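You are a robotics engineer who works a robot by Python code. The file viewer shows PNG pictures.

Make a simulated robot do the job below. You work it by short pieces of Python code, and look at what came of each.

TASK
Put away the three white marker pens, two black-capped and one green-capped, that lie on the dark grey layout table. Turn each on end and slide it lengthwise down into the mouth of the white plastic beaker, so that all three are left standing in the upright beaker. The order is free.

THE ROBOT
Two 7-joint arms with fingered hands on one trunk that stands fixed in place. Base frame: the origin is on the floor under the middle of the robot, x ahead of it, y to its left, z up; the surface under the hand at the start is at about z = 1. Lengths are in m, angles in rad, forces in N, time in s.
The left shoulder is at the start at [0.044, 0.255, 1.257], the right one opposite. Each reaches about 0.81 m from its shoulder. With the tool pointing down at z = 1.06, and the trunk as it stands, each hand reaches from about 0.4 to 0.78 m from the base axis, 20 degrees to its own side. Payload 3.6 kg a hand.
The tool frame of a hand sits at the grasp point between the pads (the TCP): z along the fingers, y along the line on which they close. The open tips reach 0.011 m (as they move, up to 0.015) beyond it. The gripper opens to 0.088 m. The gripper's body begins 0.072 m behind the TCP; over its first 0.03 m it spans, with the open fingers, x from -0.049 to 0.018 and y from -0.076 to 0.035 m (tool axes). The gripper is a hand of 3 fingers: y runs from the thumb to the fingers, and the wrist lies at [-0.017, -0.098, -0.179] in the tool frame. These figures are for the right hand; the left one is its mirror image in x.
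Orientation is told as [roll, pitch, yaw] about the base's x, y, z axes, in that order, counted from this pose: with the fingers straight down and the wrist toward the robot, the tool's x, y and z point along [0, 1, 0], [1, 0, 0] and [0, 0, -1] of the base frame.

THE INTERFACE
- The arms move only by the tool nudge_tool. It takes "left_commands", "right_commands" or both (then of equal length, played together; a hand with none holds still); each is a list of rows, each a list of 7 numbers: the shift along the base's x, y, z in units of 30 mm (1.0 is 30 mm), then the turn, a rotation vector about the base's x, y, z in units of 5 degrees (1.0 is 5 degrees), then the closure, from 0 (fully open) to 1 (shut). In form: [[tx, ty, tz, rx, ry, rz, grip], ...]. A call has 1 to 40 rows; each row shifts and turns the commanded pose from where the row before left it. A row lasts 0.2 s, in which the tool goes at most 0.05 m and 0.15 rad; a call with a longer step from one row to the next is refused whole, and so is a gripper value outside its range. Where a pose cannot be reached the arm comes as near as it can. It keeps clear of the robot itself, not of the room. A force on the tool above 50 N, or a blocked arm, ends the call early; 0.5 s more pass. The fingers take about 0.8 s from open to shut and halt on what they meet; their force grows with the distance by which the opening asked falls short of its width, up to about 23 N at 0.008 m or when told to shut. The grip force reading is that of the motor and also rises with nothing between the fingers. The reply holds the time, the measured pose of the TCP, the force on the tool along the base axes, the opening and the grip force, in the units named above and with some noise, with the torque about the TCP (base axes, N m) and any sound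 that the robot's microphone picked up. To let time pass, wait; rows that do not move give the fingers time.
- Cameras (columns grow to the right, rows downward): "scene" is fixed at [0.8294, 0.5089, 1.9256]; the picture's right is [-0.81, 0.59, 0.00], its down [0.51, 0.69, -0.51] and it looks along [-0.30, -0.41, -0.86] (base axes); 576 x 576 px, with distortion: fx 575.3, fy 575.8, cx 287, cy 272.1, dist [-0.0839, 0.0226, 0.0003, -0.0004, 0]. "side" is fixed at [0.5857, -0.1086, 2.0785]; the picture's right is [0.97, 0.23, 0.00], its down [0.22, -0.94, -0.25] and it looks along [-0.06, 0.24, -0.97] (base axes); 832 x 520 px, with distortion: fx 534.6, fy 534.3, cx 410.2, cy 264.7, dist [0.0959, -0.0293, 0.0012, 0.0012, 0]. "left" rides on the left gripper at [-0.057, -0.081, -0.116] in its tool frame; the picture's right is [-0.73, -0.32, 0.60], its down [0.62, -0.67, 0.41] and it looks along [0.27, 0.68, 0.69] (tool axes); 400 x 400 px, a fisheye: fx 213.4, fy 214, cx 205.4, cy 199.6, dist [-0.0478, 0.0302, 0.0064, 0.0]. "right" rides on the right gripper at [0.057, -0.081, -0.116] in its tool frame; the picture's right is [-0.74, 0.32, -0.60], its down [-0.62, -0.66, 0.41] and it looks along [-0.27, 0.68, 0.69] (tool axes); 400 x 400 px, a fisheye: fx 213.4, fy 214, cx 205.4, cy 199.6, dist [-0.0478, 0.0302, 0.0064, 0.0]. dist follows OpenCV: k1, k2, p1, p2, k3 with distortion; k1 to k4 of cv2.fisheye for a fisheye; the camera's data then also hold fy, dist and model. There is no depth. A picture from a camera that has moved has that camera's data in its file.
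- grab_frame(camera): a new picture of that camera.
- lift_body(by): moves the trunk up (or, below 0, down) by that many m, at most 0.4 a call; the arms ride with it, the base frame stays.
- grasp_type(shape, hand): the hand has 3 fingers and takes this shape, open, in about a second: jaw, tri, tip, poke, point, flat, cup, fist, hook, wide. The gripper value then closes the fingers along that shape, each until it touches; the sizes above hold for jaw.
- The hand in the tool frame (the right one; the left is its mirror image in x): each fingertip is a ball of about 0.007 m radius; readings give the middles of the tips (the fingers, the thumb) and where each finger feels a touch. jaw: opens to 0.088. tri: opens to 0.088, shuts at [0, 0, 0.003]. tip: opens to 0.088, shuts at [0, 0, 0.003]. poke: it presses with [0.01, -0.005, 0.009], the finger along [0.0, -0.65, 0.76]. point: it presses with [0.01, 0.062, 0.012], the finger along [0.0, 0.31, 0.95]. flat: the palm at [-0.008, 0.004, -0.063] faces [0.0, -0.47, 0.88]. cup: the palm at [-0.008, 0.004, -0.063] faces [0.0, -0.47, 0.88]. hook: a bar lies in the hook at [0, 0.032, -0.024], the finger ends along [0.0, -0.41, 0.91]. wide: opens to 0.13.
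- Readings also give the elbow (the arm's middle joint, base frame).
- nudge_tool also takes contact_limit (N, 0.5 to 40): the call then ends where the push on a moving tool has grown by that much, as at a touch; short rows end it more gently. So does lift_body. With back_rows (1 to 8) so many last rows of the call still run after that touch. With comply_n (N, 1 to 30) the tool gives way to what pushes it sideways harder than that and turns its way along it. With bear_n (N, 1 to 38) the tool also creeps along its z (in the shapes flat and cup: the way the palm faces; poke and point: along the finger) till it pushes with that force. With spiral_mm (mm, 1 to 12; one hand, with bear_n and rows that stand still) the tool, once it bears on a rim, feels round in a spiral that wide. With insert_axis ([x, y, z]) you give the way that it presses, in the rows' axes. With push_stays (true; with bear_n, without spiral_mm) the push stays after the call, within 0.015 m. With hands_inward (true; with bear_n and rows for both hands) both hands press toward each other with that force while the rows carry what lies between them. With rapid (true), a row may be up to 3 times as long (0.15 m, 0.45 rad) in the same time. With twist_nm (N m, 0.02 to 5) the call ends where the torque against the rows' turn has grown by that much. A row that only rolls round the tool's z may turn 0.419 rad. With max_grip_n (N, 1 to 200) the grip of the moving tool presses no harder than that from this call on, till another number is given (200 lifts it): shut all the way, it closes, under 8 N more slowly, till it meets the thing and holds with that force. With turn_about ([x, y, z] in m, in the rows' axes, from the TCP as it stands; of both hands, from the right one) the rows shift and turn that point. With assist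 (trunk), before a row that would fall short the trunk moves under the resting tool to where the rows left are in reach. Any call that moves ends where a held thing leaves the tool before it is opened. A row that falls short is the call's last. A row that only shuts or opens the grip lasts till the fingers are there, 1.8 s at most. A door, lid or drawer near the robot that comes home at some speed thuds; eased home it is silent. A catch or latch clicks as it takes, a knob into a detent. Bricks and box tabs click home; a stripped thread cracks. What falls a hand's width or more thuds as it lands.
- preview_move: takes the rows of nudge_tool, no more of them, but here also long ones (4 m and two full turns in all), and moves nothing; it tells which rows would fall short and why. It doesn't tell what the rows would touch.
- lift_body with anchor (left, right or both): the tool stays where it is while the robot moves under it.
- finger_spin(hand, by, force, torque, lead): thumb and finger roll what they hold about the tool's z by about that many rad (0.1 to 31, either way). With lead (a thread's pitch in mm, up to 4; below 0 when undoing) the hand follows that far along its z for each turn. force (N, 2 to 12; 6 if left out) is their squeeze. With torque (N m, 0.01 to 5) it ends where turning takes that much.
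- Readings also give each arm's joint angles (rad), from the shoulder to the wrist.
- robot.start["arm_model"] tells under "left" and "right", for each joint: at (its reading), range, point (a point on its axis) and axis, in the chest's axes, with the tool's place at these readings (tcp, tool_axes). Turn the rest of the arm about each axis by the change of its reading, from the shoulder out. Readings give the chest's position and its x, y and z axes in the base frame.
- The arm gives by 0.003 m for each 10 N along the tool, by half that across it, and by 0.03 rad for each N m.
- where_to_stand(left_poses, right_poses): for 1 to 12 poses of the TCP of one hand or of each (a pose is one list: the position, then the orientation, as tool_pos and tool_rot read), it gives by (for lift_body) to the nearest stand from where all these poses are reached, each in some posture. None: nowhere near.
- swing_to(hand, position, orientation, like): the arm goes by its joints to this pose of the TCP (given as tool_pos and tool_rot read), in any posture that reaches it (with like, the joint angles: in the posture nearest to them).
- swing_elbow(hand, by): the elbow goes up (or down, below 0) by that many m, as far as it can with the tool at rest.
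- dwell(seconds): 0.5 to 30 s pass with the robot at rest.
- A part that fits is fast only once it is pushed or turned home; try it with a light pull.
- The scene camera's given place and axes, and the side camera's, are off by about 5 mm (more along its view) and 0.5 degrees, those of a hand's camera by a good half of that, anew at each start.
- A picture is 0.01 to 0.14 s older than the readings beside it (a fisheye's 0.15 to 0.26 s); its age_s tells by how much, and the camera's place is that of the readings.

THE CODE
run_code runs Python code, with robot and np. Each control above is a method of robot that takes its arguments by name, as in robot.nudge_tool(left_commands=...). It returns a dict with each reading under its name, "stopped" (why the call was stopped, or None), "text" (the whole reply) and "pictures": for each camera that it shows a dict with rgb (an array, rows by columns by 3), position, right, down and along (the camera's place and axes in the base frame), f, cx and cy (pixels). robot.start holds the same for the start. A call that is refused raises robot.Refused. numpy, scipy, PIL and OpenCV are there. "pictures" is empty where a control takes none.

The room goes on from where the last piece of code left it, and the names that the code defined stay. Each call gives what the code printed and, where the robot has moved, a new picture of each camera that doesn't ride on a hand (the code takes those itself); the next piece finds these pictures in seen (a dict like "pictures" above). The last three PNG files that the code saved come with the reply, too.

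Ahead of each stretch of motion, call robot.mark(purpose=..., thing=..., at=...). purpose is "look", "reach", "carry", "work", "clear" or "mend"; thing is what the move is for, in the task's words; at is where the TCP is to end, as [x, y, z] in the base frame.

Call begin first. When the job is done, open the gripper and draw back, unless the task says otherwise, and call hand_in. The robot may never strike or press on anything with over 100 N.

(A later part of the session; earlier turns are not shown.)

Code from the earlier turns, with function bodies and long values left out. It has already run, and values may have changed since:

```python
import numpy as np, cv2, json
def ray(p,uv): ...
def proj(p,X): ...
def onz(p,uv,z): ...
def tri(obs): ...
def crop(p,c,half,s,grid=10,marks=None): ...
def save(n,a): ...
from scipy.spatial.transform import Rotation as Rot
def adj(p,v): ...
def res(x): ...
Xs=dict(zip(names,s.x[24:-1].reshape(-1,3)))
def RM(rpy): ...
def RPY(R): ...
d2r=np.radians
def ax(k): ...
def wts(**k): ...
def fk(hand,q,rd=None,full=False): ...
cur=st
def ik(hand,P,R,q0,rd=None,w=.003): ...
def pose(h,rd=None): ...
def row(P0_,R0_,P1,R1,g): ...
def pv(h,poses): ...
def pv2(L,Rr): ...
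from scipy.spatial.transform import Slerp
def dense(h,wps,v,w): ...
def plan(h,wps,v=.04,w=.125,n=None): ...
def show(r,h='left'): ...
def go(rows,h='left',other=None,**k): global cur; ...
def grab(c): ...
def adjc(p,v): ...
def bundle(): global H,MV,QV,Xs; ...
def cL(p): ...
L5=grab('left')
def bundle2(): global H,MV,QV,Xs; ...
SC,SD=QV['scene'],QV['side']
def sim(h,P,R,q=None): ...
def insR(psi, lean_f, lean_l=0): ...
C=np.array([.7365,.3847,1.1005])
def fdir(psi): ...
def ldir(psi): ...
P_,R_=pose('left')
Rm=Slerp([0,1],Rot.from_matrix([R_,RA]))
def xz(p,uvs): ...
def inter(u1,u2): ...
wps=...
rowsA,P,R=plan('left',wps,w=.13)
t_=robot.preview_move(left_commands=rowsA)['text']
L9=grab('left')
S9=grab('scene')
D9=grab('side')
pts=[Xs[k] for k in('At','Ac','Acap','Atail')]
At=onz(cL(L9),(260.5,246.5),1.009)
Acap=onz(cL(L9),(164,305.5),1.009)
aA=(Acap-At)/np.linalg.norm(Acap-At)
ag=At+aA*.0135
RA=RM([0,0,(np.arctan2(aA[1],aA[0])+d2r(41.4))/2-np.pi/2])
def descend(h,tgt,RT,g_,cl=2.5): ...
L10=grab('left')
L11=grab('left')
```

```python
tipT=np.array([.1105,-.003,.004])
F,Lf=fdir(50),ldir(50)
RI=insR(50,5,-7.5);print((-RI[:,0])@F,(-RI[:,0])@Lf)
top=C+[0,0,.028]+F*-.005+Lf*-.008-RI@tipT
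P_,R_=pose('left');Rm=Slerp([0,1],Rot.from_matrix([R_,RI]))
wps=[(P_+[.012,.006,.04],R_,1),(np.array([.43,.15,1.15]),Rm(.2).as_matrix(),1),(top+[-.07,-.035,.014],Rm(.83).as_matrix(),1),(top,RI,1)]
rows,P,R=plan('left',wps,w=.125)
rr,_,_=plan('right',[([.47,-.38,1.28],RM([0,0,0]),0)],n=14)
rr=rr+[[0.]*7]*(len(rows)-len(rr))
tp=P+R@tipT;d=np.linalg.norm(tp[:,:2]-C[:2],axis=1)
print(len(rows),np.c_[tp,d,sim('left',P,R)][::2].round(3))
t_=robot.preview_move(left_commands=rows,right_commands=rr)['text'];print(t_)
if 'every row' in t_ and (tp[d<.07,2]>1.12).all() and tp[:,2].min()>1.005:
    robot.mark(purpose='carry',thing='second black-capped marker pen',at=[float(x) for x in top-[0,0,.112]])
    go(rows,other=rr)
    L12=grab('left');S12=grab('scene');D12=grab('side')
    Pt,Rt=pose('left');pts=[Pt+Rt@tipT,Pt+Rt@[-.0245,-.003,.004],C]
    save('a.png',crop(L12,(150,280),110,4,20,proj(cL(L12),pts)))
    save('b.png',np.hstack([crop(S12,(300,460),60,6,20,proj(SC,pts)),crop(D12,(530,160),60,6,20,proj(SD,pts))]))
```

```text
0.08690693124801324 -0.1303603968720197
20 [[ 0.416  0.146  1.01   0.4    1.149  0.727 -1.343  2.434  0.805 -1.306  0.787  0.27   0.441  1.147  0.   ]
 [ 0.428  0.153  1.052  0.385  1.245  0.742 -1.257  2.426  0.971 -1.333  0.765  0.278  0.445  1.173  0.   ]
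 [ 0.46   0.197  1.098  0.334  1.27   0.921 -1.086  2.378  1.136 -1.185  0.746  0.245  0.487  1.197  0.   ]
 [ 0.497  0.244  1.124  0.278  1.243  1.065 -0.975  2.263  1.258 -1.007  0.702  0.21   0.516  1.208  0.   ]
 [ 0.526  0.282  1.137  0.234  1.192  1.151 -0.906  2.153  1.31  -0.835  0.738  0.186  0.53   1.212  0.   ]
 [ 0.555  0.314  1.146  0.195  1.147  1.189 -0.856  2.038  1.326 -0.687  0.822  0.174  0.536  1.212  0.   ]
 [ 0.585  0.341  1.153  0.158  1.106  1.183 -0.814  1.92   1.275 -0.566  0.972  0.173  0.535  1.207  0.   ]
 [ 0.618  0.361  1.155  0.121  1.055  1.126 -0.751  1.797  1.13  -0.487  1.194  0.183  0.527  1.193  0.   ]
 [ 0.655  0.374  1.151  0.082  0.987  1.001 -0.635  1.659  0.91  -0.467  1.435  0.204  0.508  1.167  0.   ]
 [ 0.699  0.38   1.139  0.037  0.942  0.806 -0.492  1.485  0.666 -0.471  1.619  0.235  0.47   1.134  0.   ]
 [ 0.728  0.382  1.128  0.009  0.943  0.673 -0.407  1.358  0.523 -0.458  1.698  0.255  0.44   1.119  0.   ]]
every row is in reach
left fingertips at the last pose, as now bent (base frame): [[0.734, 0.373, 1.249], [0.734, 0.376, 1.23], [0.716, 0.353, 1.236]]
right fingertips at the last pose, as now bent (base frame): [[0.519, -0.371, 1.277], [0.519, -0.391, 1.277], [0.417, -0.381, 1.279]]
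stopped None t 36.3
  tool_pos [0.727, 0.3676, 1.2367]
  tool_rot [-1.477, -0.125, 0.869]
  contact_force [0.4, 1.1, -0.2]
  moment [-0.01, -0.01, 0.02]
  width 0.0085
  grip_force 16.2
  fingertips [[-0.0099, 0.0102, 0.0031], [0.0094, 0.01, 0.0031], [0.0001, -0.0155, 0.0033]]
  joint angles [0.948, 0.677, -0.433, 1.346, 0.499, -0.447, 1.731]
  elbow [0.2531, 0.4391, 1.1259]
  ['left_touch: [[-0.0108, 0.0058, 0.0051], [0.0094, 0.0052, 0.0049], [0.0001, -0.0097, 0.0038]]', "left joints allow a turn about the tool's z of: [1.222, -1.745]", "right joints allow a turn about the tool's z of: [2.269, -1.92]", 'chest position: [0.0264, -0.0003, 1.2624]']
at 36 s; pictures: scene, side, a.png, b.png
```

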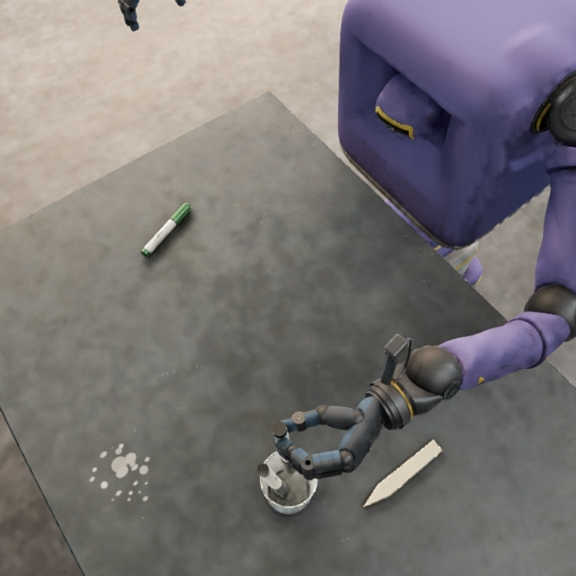

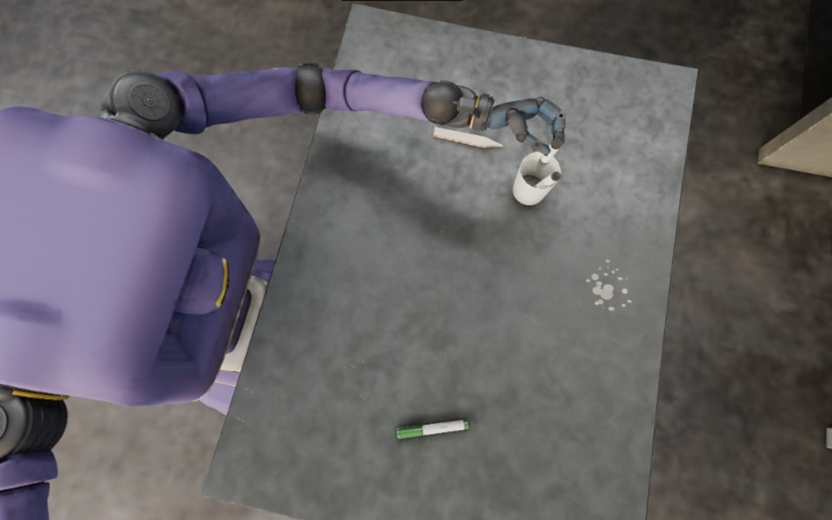

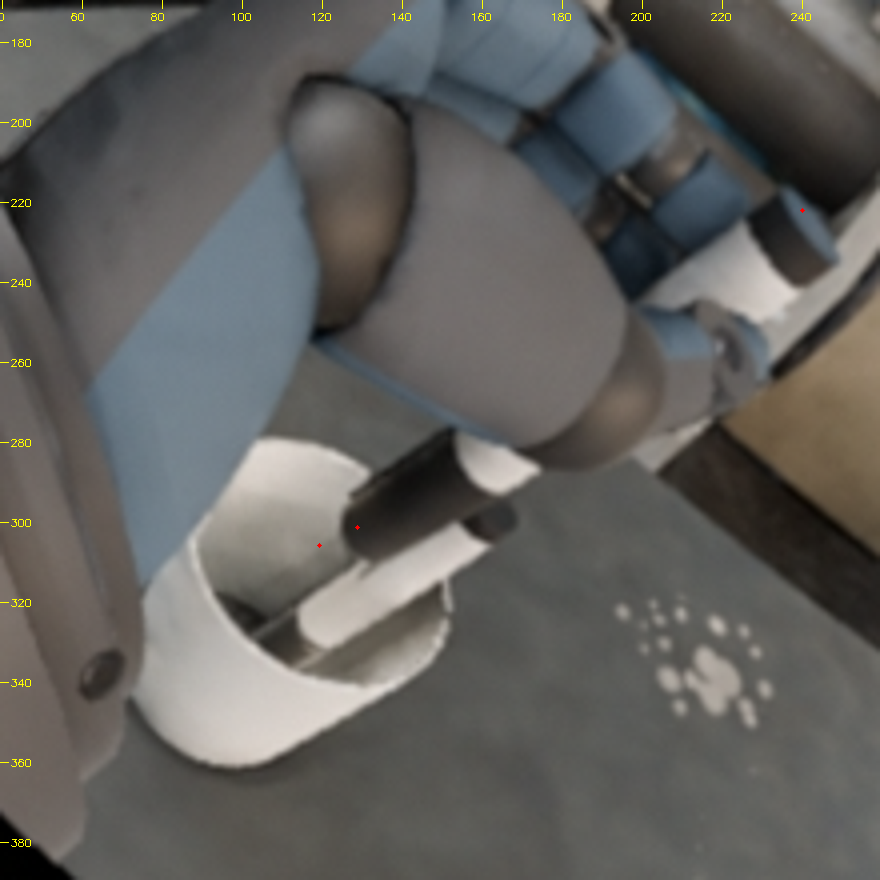

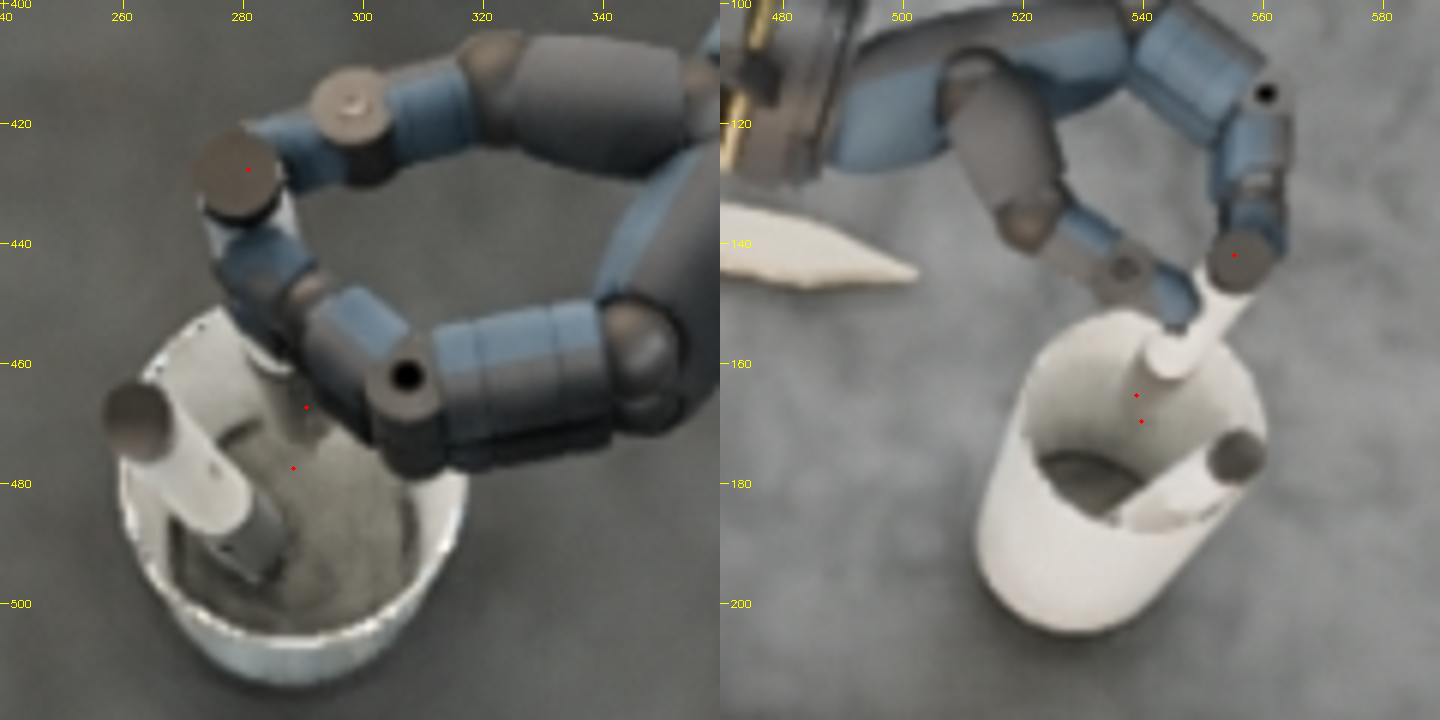

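```python
tipT=np.array([.1105,-.0025,.005])
fin=np.array([C[0],C[1],1.0165])+F*-.007+Lf*-.0105-RI@tipT;print(fin)
rows,P,R=plan('left',[(fin+[0,0,.018],RI,1)],v=.022)
go(rows)
P,R=pose('left');d=fin-P
if cur['stopped'] is None and len([l for l in cur['text'].split('\n') if 'left_touch' in l])>0:
    go([[float(x) for x in [*(d*s_/.03),0,0,0,1.]] for s_ in(.28,.28,.28,.16)],contact_limit=3)
L13=grab('left');S13=grab('scene');D13=grab('side')
save('a.png',crop(L13,(170,260),110,4,20))
save('b.png',np.hstack([crop(S13,(300,470),60,6,20),crop(D13,(530,165),60,6,20)]))
```

```text
[0.72025583 0.36901796 1.12639581]
stopped None t 38.3
  tool_pos [0.7194, 0.3685, 1.146]
  tool_rot [-1.48, -0.133, 0.866]
  contact_force [-0.2, -1.0, -0.6]
  moment [0.03, 0.02, 0.03]
  width 0.0085
  grip_force 15.8
  fingertips [[-0.0099, 0.0102, 0.0031], [0.0094, 0.01, 0.0031], [0.0001, -0.0155, 0.0033]]
  joint angles [0.763, 0.628, -0.375, 1.295, 0.435, -0.253, 1.71]
  elbow [0.2321, 0.4294, 1.0827]
  ['left_touch: [[-0.0104, 0.0059, 0.0044], [0.0107, 0.0059, 0.0055], [0.0002, -0.0098, 0.0033]]', "left joints allow a turn about the tool's z of: [1.047, -1.92]", 'chest position: [0.0263, -0.0002, 1.2624]']
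stopped None t 39.8
  tool_pos [0.7181, 0.3706, 1.1252]
  tool_rot [-1.48, -0.133, 0.866]
  contact_force [0.4, -0.6, 0.4]
  moment [-0.02, 0.01, 0.0]
  width 0.0085
  grip_force 16.2
  fingertips [[-0.0099, 0.0102, 0.0031], [0.0094, 0.01, 0.0031], [0.0001, -0.0155, 0.0033]]
  joint angles [0.744, 0.616, -0.38, 1.255, 0.436, -0.201, 1.698]
  elbow [0.2264, 0.429, 1.0756]
  ['left_touch: [[-0.0092, 0.0059, 0.0041], [0.0103, 0.0059, 0.0047], [-0.0007, -0.0103, 0.0042]]', "left joints allow a turn about the tool's z of: [1.047, -1.92]", 'chest position: [0.0263, -0.0003, 1.2624]']
at 40 s; pictures: scene, side, a.png, b.png
```

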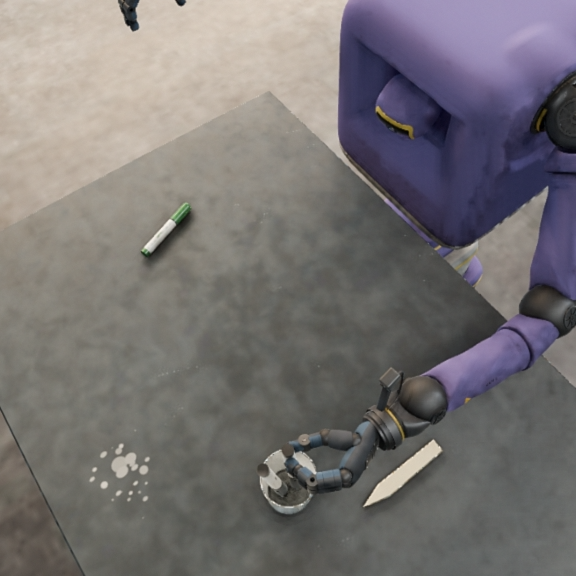

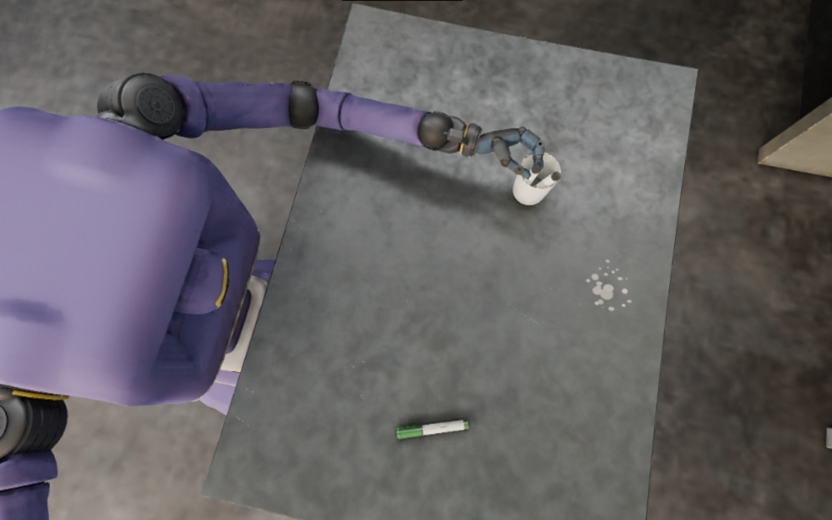

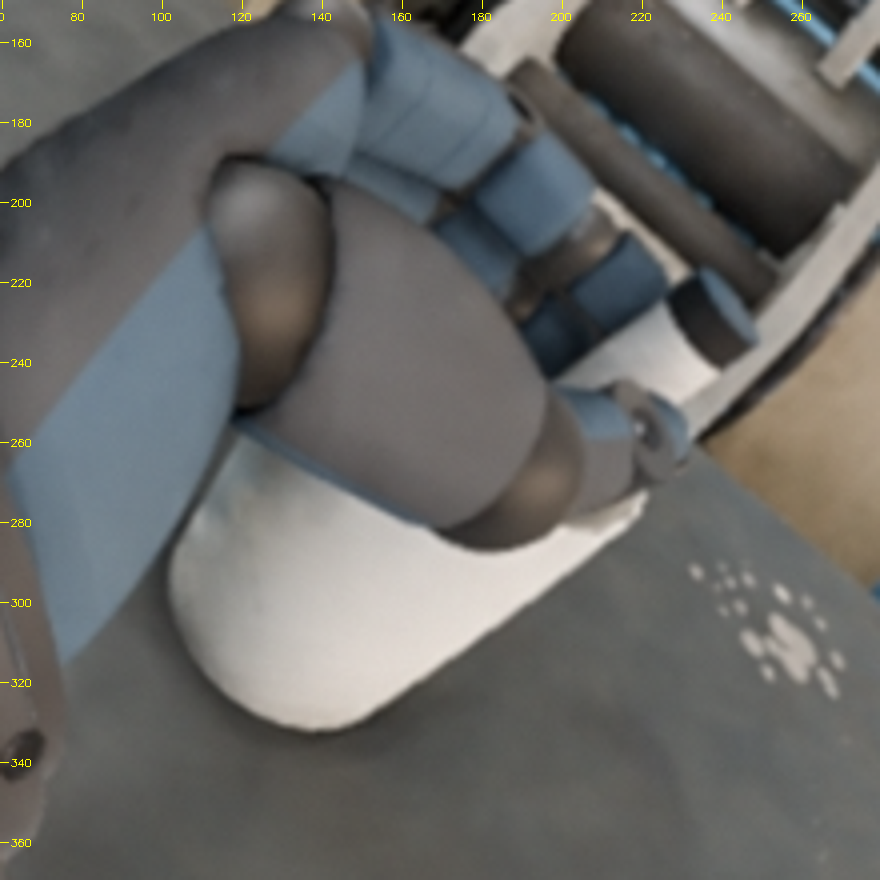

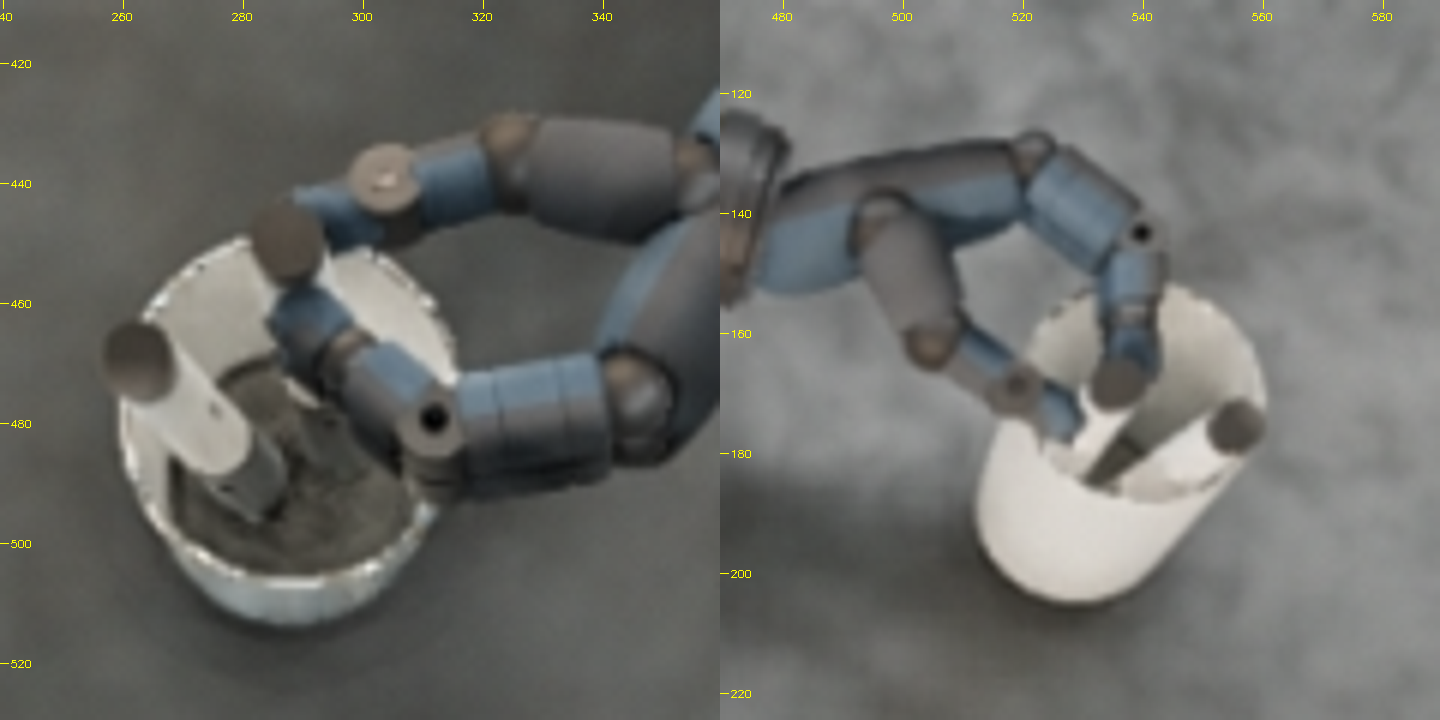

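```python
robot.mark(purpose='clear',thing='second black-capped marker pen',at=[float(x) for x in pose('left')[0]])
go([[0,0,0,0,0,0,.6]])
L14=grab('left');S14=grab('scene');D14=grab('side')
save('a.png',crop(L14,(170,260),110,4,20))
save('b.png',np.hstack([crop(S14,(300,470),60,6,20),crop(D14,(530,165),60,6,20)]))
save('c.png',np.hstack([crop(S14,(165,229),50,6,marks=proj(SC,[Xs[k] for k in('Gc','Gt','Gcap')])),crop(D14,(433,430),50,6,marks=proj(SD,[Xs[k] for k in('Gc','Gt','Gcap')]))]))
```

```text
stopped None t 41.6
  tool_pos [0.7184, 0.3704, 1.1255]
  tool_rot [-1.48, -0.131, 0.866]
  contact_force [0.7, -1.0, -0.2]
  moment [0.01, -0.04, 0.01]
  width 0.0342
  grip_force 0.0
  fingertips [[-0.0088, 0.0244, 0.004], [0.0098, 0.025, 0.0047], [0.0003, -0.0261, 0.0038]]
  joint angles [0.742, 0.618, -0.379, 1.26, 0.435, -0.204, 1.698]
  elbow [0.2294, 0.4254, 1.0762]
  ["left joints allow a turn about the tool's z of: [1.047, -1.92]", 'chest position: [0.0263, -0.0004, 1.2624]']
at 42 s; pictures: scene, side, a.png, b.png, c.png
```

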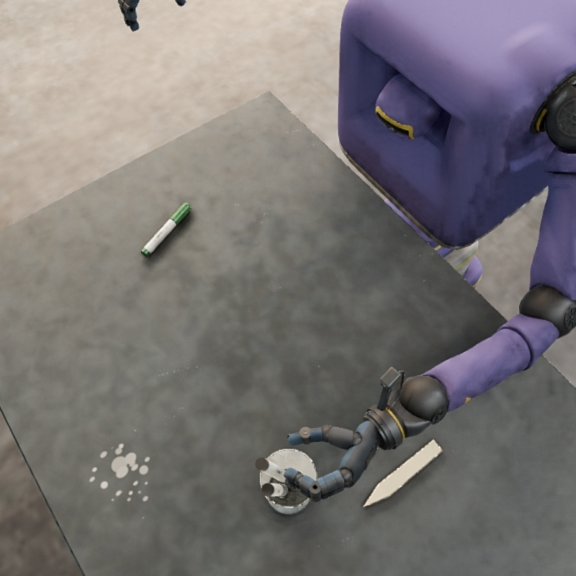

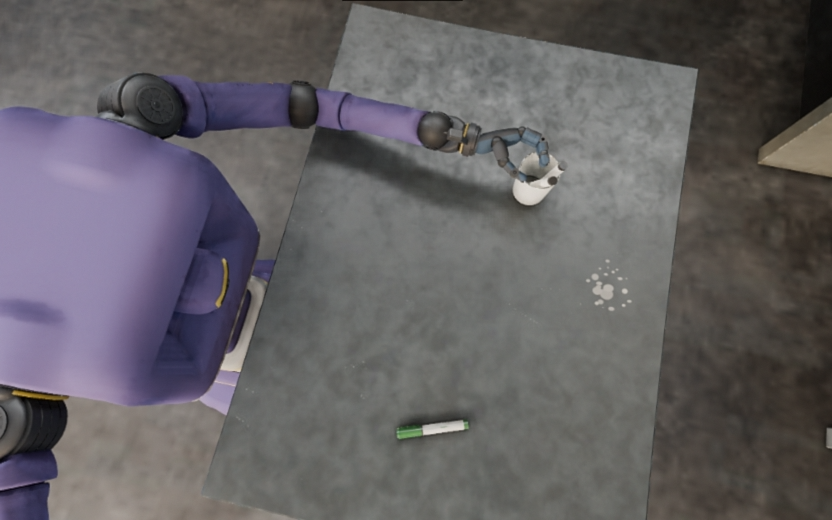

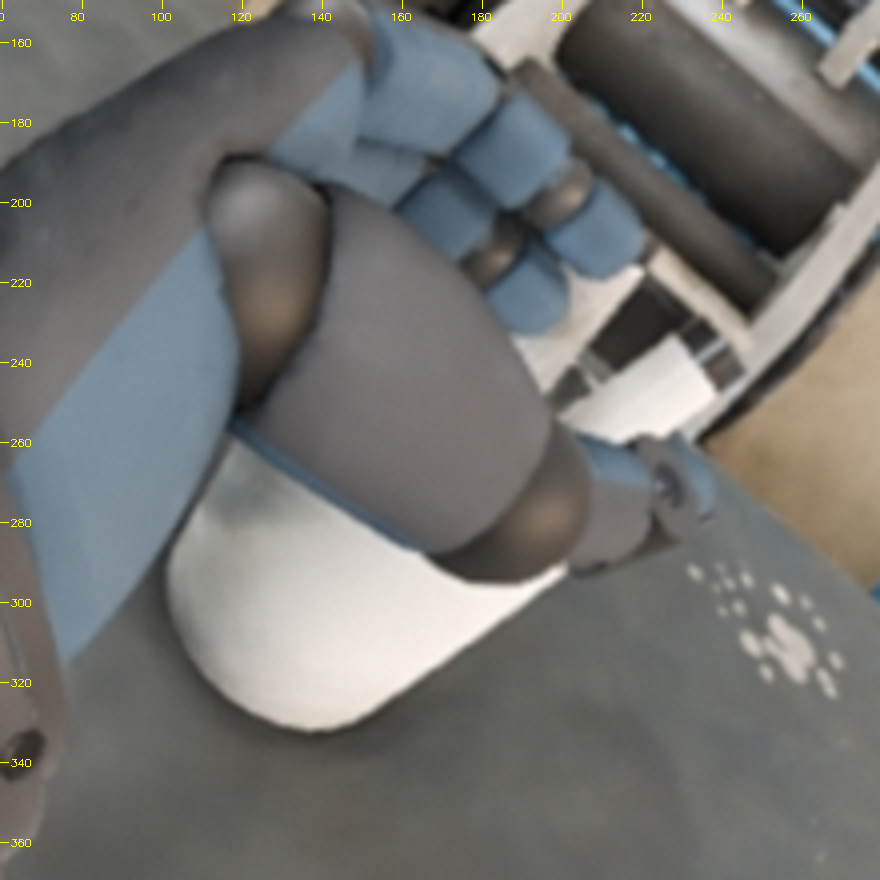

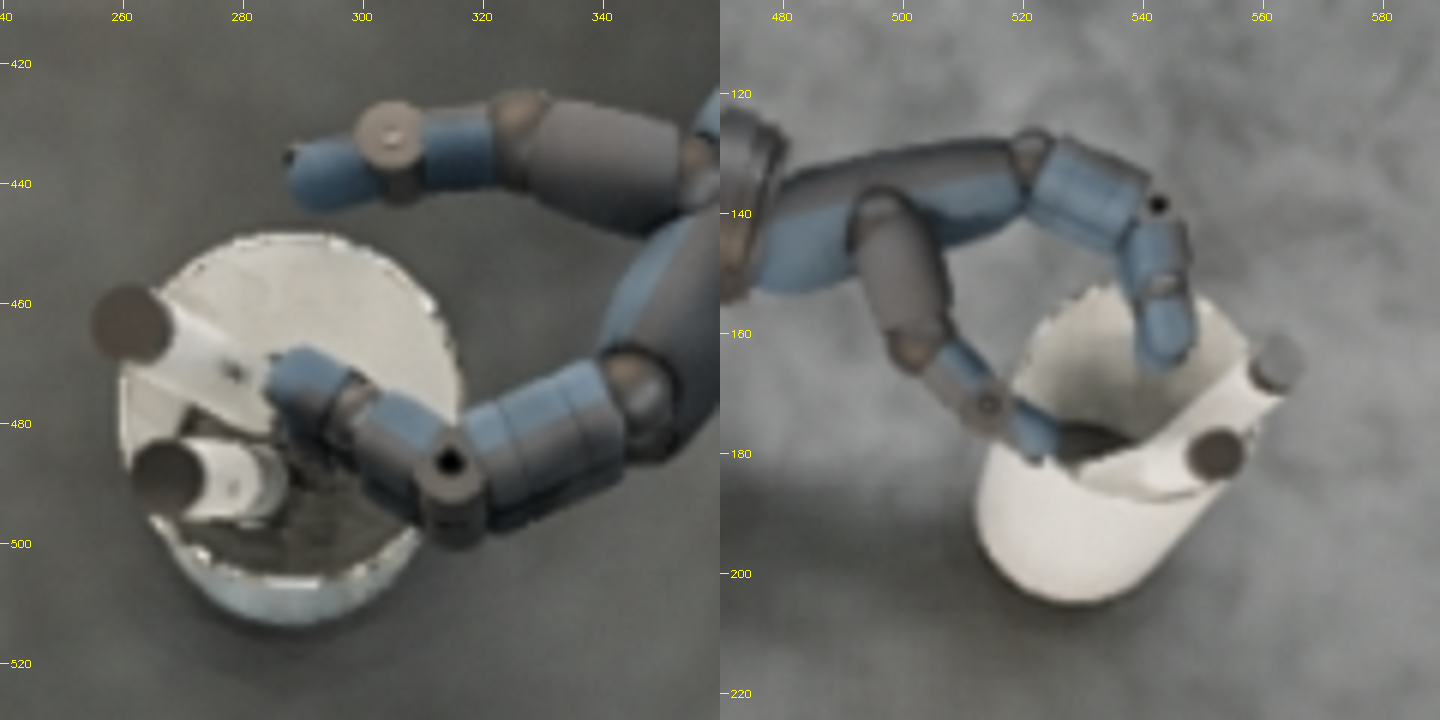

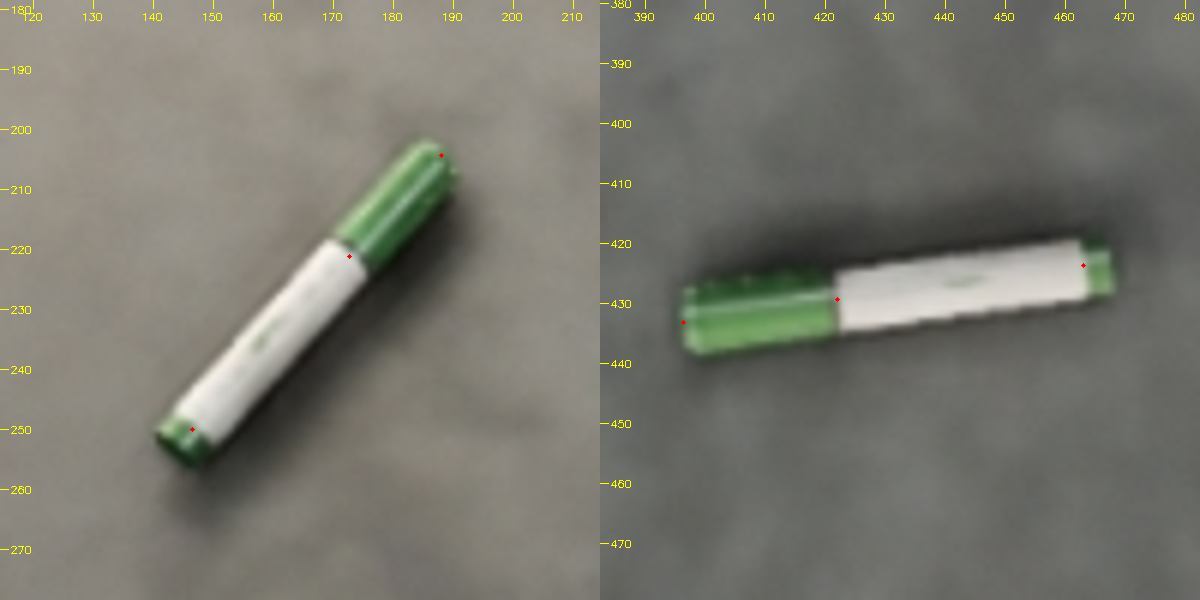

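```python
aG=Xs['Gtail']-Xs['Gcap'];aG[2]=0;aG/=np.linalg.norm(aG)
gg=Xs['Gcap']+aG*.0235;gg[2]=1.015;yawG=np.arctan2(aG[1],aG[0])-np.pi/2;print(gg,np.degrees(yawG))
def RG(al,be,yaw=None):return RM([0,0,yawG if yaw is None else yaw])@Rot.from_euler('xy',[d2r(-al),d2r(be)]).as_matrix()
P_,R_=pose('left')
for al,be in[(4,8),(6,10),(6,13),(8,12),(5,15)]:
    Rg=RG(al,be);Rm=Slerp([0,1],Rot.from_matrix([R_,Rg]))
    wps=[(P_+[-.012,.008,.06],R_,.58),(np.array([.66,.30,1.225]),Rm(.18).as_matrix(),.55),(np.array([.59,-.05,1.13]),Rm(.85).as_matrix(),.52),(gg+[-.004,.004,.04],Rg,.52)]
    rows,P,R=plan('left',wps,w=.13)
    out=[]
    for m in(0,.008,.016):
        out.append(robot.preview_move(left_commands=rows+[[.13,-.13,-.04/.03,0,0,0,.5],[.85*m/.03,-.52*m/.03,0,0,0,0,.5]])['text'].split('\n')[0][:110])
    s_=sim('left',np.r_[P,[gg]],np.r_[R,[Rg]])
    print(al,be,len(rows),out);print(s_[-1].round(3))
print(s_[::2].round(2))
```

```text
[ 0.59943312 -0.16039688  1.015     ] -69.36547149119029
4 8 22 ['every row is in reach', 'left hand would fall short: row 24 (row 24: joint 2 at its end (1 is at the shoulder); short by 0.008 m and 0.', 'left hand would fall short: row 24 (row 24: joint 2 at its end (1 is at the shoulder); short by 0.016 m and 0.']
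[ 1.459 -0.371 -1.415  0.377  1.589 -0.817 -0.637  0.319  0.113  1.219  0.   ]
6 10 22 ['every row is in reach', 'every row is in reach', 'left hand would fall short: row 24 (row 24: joint 2 at its end (1 is at the shoulder); short by 0.008 m and 0.']
[ 1.454 -0.285 -1.481  0.556  1.553 -0.75  -0.527  0.329  0.138  1.214  0.   ]
6 13 22 ['every row is in reach', 'every row is in reach', 'left hand would fall short: row 24 (row 24: joint 2 at its end (1 is at the shoulder); short by 0.004 m and 0.']
[ 1.462 -0.255 -1.527  0.641  1.485 -0.716 -0.441  0.333  0.146  1.214  0.   ]
8 12 22 ['every row is in reach', 'every row is in reach', 'every row is in reach']
[ 1.459 -0.23  -1.538  0.667  1.53  -0.682 -0.456  0.335  0.153  1.212  0.   ]
5 15 23 ['every row is in reach', 'every row is in reach', 'every row is in reach']
[ 1.469 -0.255 -1.544  0.664  1.429 -0.718 -0.393  0.333  0.146  1.215  0.   ]
[[ 0.74  0.62 -0.38  1.26  0.44 -0.21  1.7   0.23  0.43  1.08  0.  ]
 [ 0.78  0.69 -0.37  1.36  0.48 -0.32  1.72  0.23  0.44  1.09  0.  ]
 [ 0.84  0.84 -0.51  1.5   0.61 -0.34  1.64  0.21  0.48  1.13  0.  ]
 [ 0.93  0.92 -0.65  1.64  0.68 -0.36  1.52  0.21  0.49  1.15  0.  ]
 [ 1.07  0.95 -0.86  1.69  0.8  -0.34  1.32  0.22  0.49  1.17  0.  ]
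 [ 1.22  0.93 -1.04  1.73  0.93 -0.36  1.09  0.24  0.49  1.19  0.  ]
 [ 1.34  0.86 -1.18  1.74  1.03 -0.41  0.87  0.26  0.47  1.21  0.  ]
 [ 1.44  0.74 -1.29  1.71  1.1  -0.49  0.67  0.29  0.44  1.22  0.  ]
 [ 1.52  0.58 -1.39  1.63  1.17 -0.58  0.48  0.32  0.4   1.24  0.  ]
 [ 1.58  0.38 -1.46  1.48  1.25 -0.66  0.28  0.34  0.34  1.25  0.  ]
 [ 1.6   0.14 -1.52  1.24  1.32 -0.73  0.06  0.36  0.27  1.25  0.  ]
 [ 1.56 -0.13 -1.54  0.9   1.4  -0.77 -0.22  0.35  0.19  1.24  0.  ]
 [ 1.47 -0.26 -1.54  0.66  1.43 -0.72 -0.39  0.33  0.15  1.22  0.  ]]
at 42 s; pictures: scene, side
```

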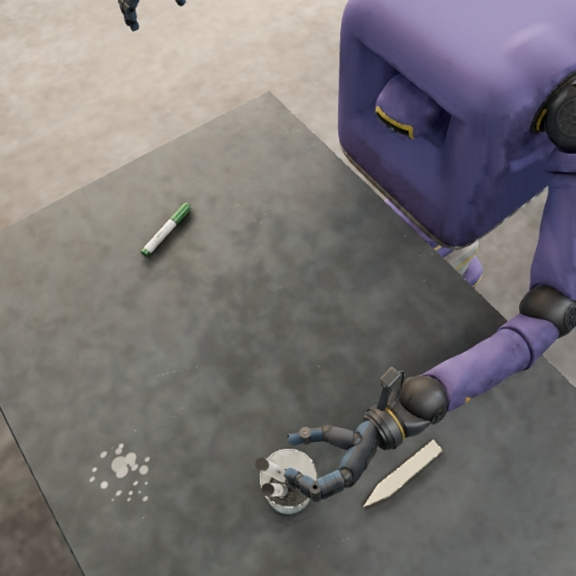

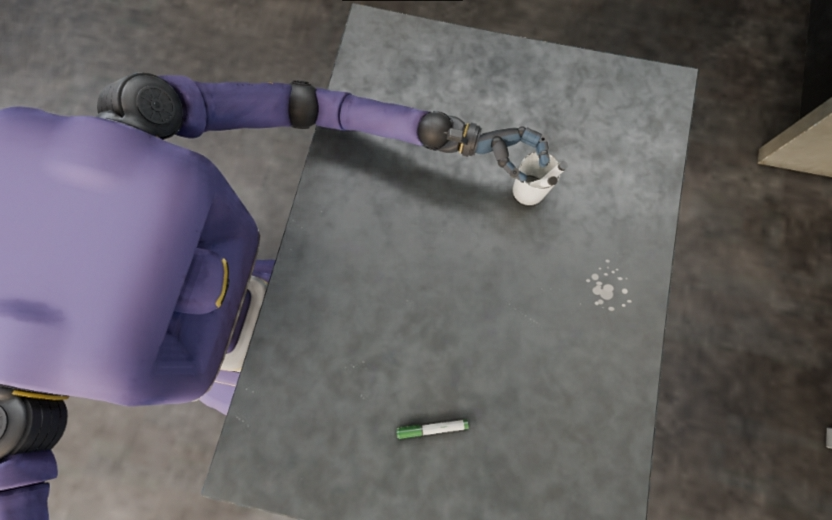

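```python
Rg=RG(6,11);Rm=Slerp([0,1],Rot.from_matrix([R_,Rg]))
wps=[(P_+[-.012,.008,.06],R_,.58),(np.array([.66,.30,1.225]),Rm(.18).as_matrix(),.55),(np.array([.59,-.05,1.13]),Rm(.85).as_matrix(),.52),(gg+[-.003,.003,.04],Rg,.5)]
rows,P,R=plan('left',wps,w=.13)
t_=robot.preview_move(left_commands=rows)['text'];print(t_)
robot.mark(purpose='reach',thing='green-capped marker pen',at=[float(x) for x in gg])
go(rows)
L15=grab('left');S15=grab('scene');D15=grab('side');R15=grab('right')
pts=[Xs[k] for k in('Gt','Gc','Gcap','Gtail')]
save('a.png',crop(L15,(200,250),110,5,20,proj(cL(L15),pts)))
save('b.png',crop(R15,(200,200),200,3,20,proj(adjc(R15,MV[2]),pts)))
save('c.png',np.hstack([crop(S15,(289,481),45,8,10),crop(D15,(537,178),45,8,10)]))
```

```text
every row is in reach
left fingertips at the last pose, as now bent (base frame): [[0.596, -0.185, 1.053], [0.615, -0.178, 1.057], [0.588, -0.134, 1.05]]
stopped None t 46.8
  tool_pos [0.5947, -0.1587, 1.0564]
  tool_rot [0.188, -0.103, -1.23]
  contact_force [0.0, -0.8, 0.1]
  moment [-0.01, -0.03, 0.01]
  width 0.0429
  grip_force 0.0
  fingertips [[-0.0097, 0.0288, 0.0051], [0.0102, 0.0288, 0.0045], [-0.0001, -0.0298, 0.0034]]
  joint angles [1.566, -0.22, -1.597, 0.7, 1.634, -0.745, -0.408]
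  elbow [0.343, 0.159, 1.2424]
  ["left joints allow a turn about the tool's z of: [0.0, 0.0]", 'chest position: [0.0264, -0.0027, 1.2632]']
at 47 s; pictures: scene, side, a.png, b.png, c.png
```

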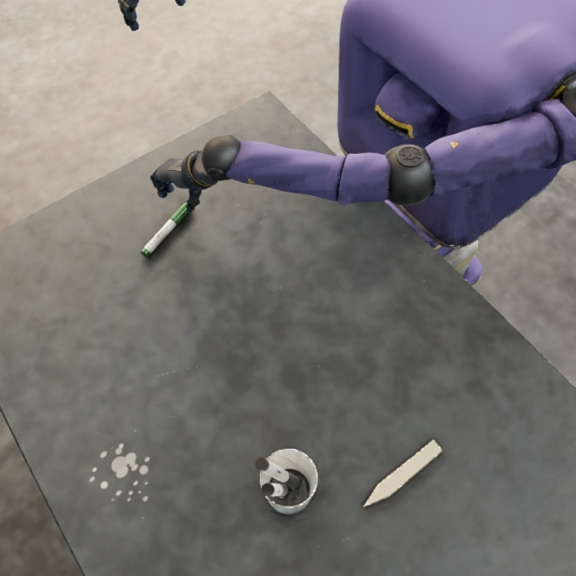

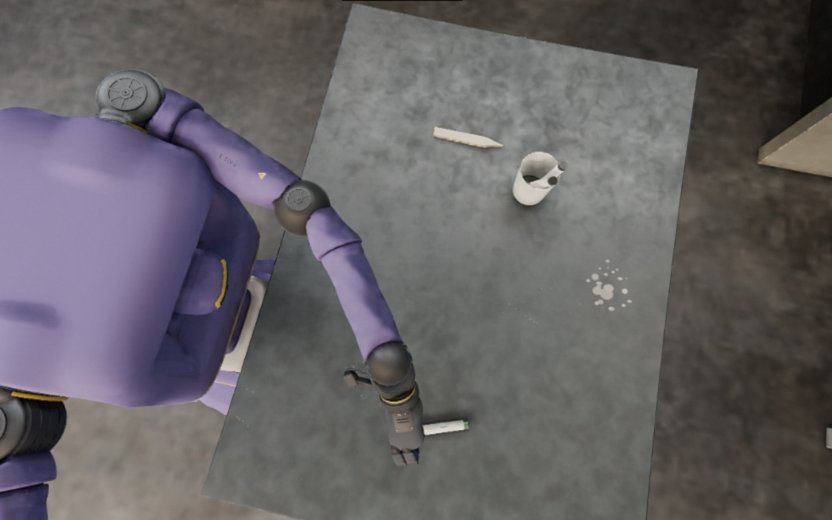

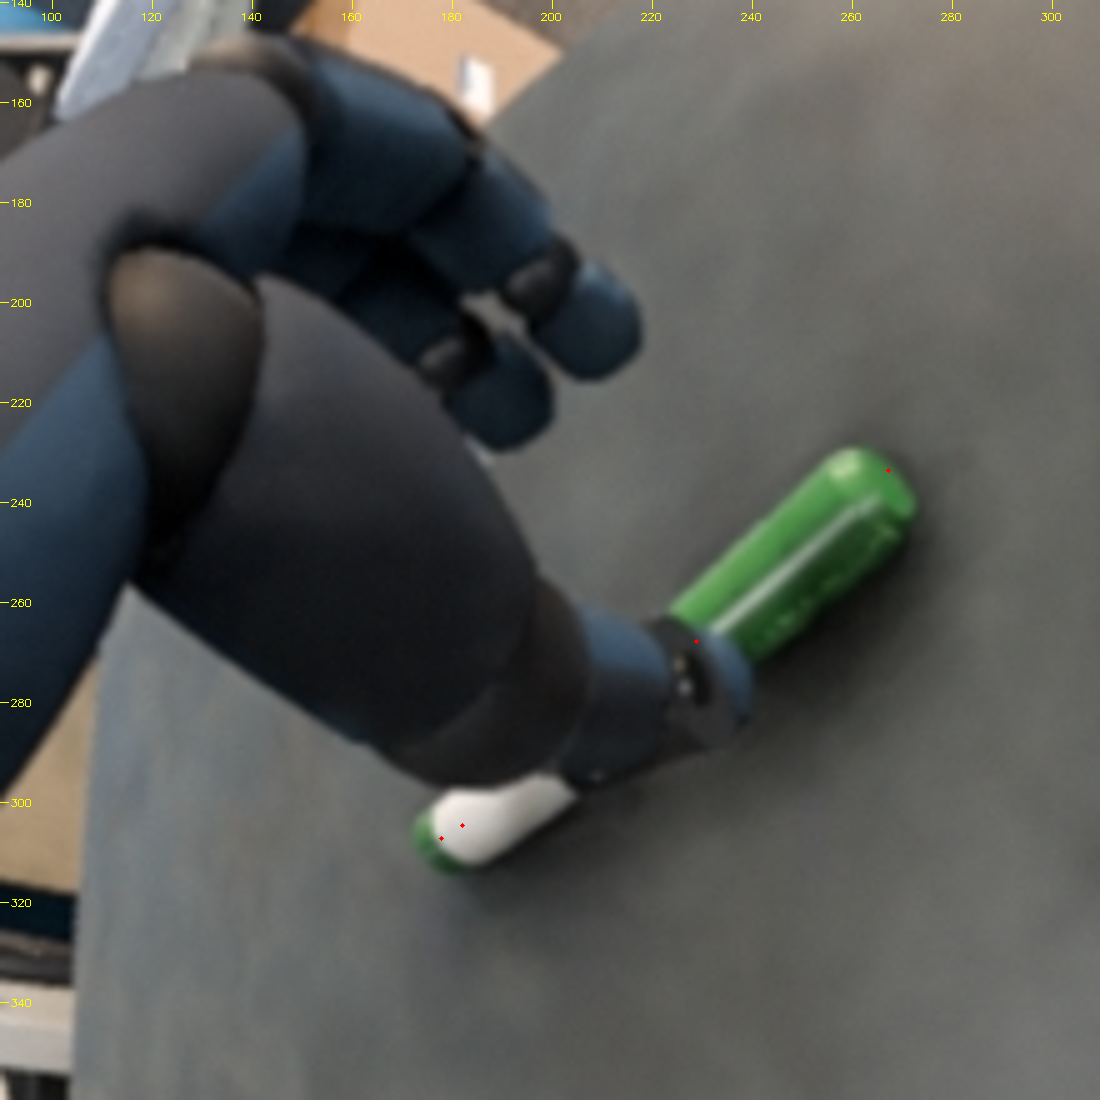

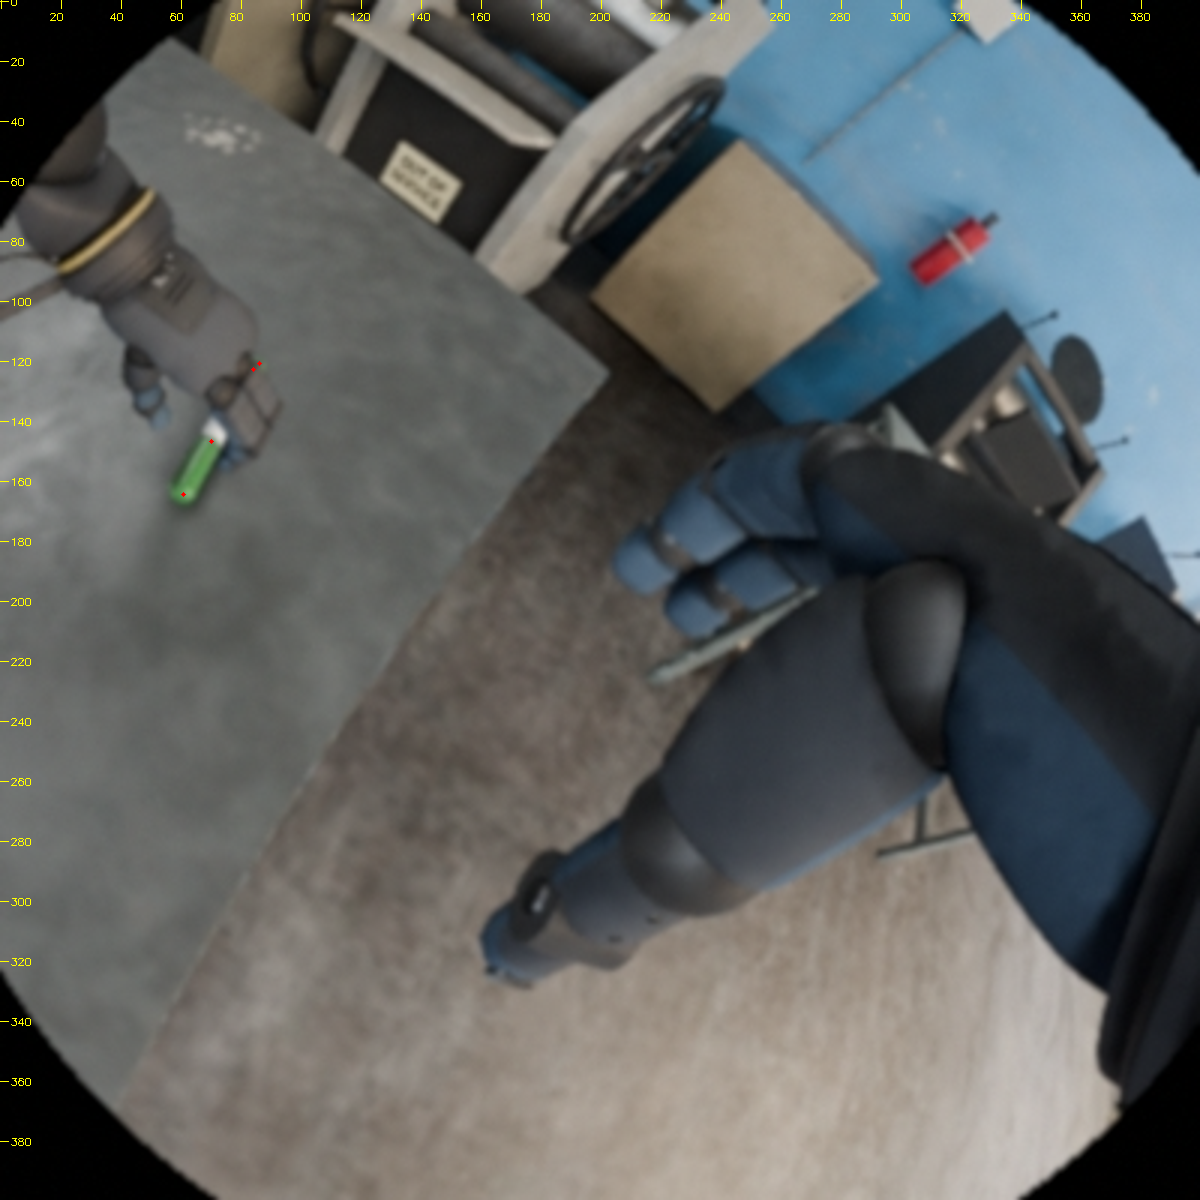

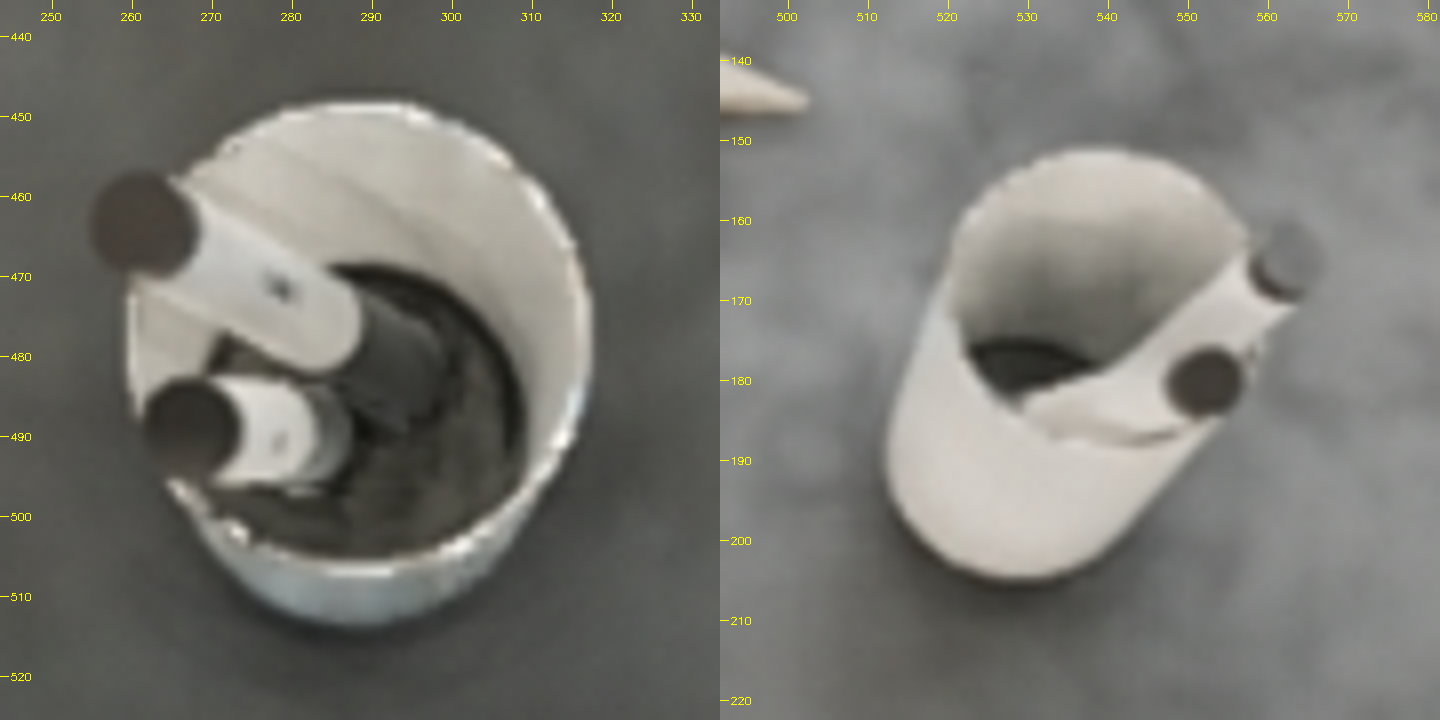

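```python
Gcap=onz(cL(L15),(266.5,235.5),1.010);Gtl=onz(cL(L15),(178,307.5),1.010);print(Gcap,Gtl,np.linalg.norm(Gtl-Gcap))
gg=(Gcap+Xs['Gcap'])/2+aG*.023;gg[2]=1.0148;print(gg)
descend('left',gg,Rg,.55)
L16=grab('left');R16=grab('right')
save('a.png',crop(L16,(200,250),110,5,20,proj(cL(L16),[Gcap,Gtl])))
save('b.png',crop(R16,(70,140),50,8,20))
```

```text
[ 0.57812095 -0.1670095   1.01      ] [ 0.70487563 -0.11971189  1.01      ] 0.13529158546034306
[ 0.59930532 -0.15973863  1.0148    ]
stopped stopped in row 9 (left hand): the force on the tool changed by as much as was asked; the commanded pose now lies on the row's line, as far along as the tool got t 49.5
  tool_pos [0.6019, -0.1606, 1.0157]
  tool_rot [0.191, -0.098, -1.232]
  contact_force [0.6, -0.1, -0.3]
  moment [-0.02, 0.0, -0.02]
  width 0.0395
  grip_force 0.0
  fingertips [[-0.01, 0.0274, 0.0028], [0.0097, 0.0273, 0.0026], [-0.0006, -0.0285, 0.0023]]
  joint angles [1.475, -0.297, -1.566, 0.531, 1.637, -0.717, -0.548]
  elbow [0.3284, 0.1362, 1.2205]
  ["left joints allow a turn about the tool's z of: [0.0, 0.0]", 'chest position: [0.0264, -0.0028, 1.2632]', "stopped in row 9 (left hand): the force on the tool changed by as much as was asked; the commanded pose now lies on the row's line, as far along as the tool got"]
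at 49 s; pictures: scene, side, a.png, b.png
```

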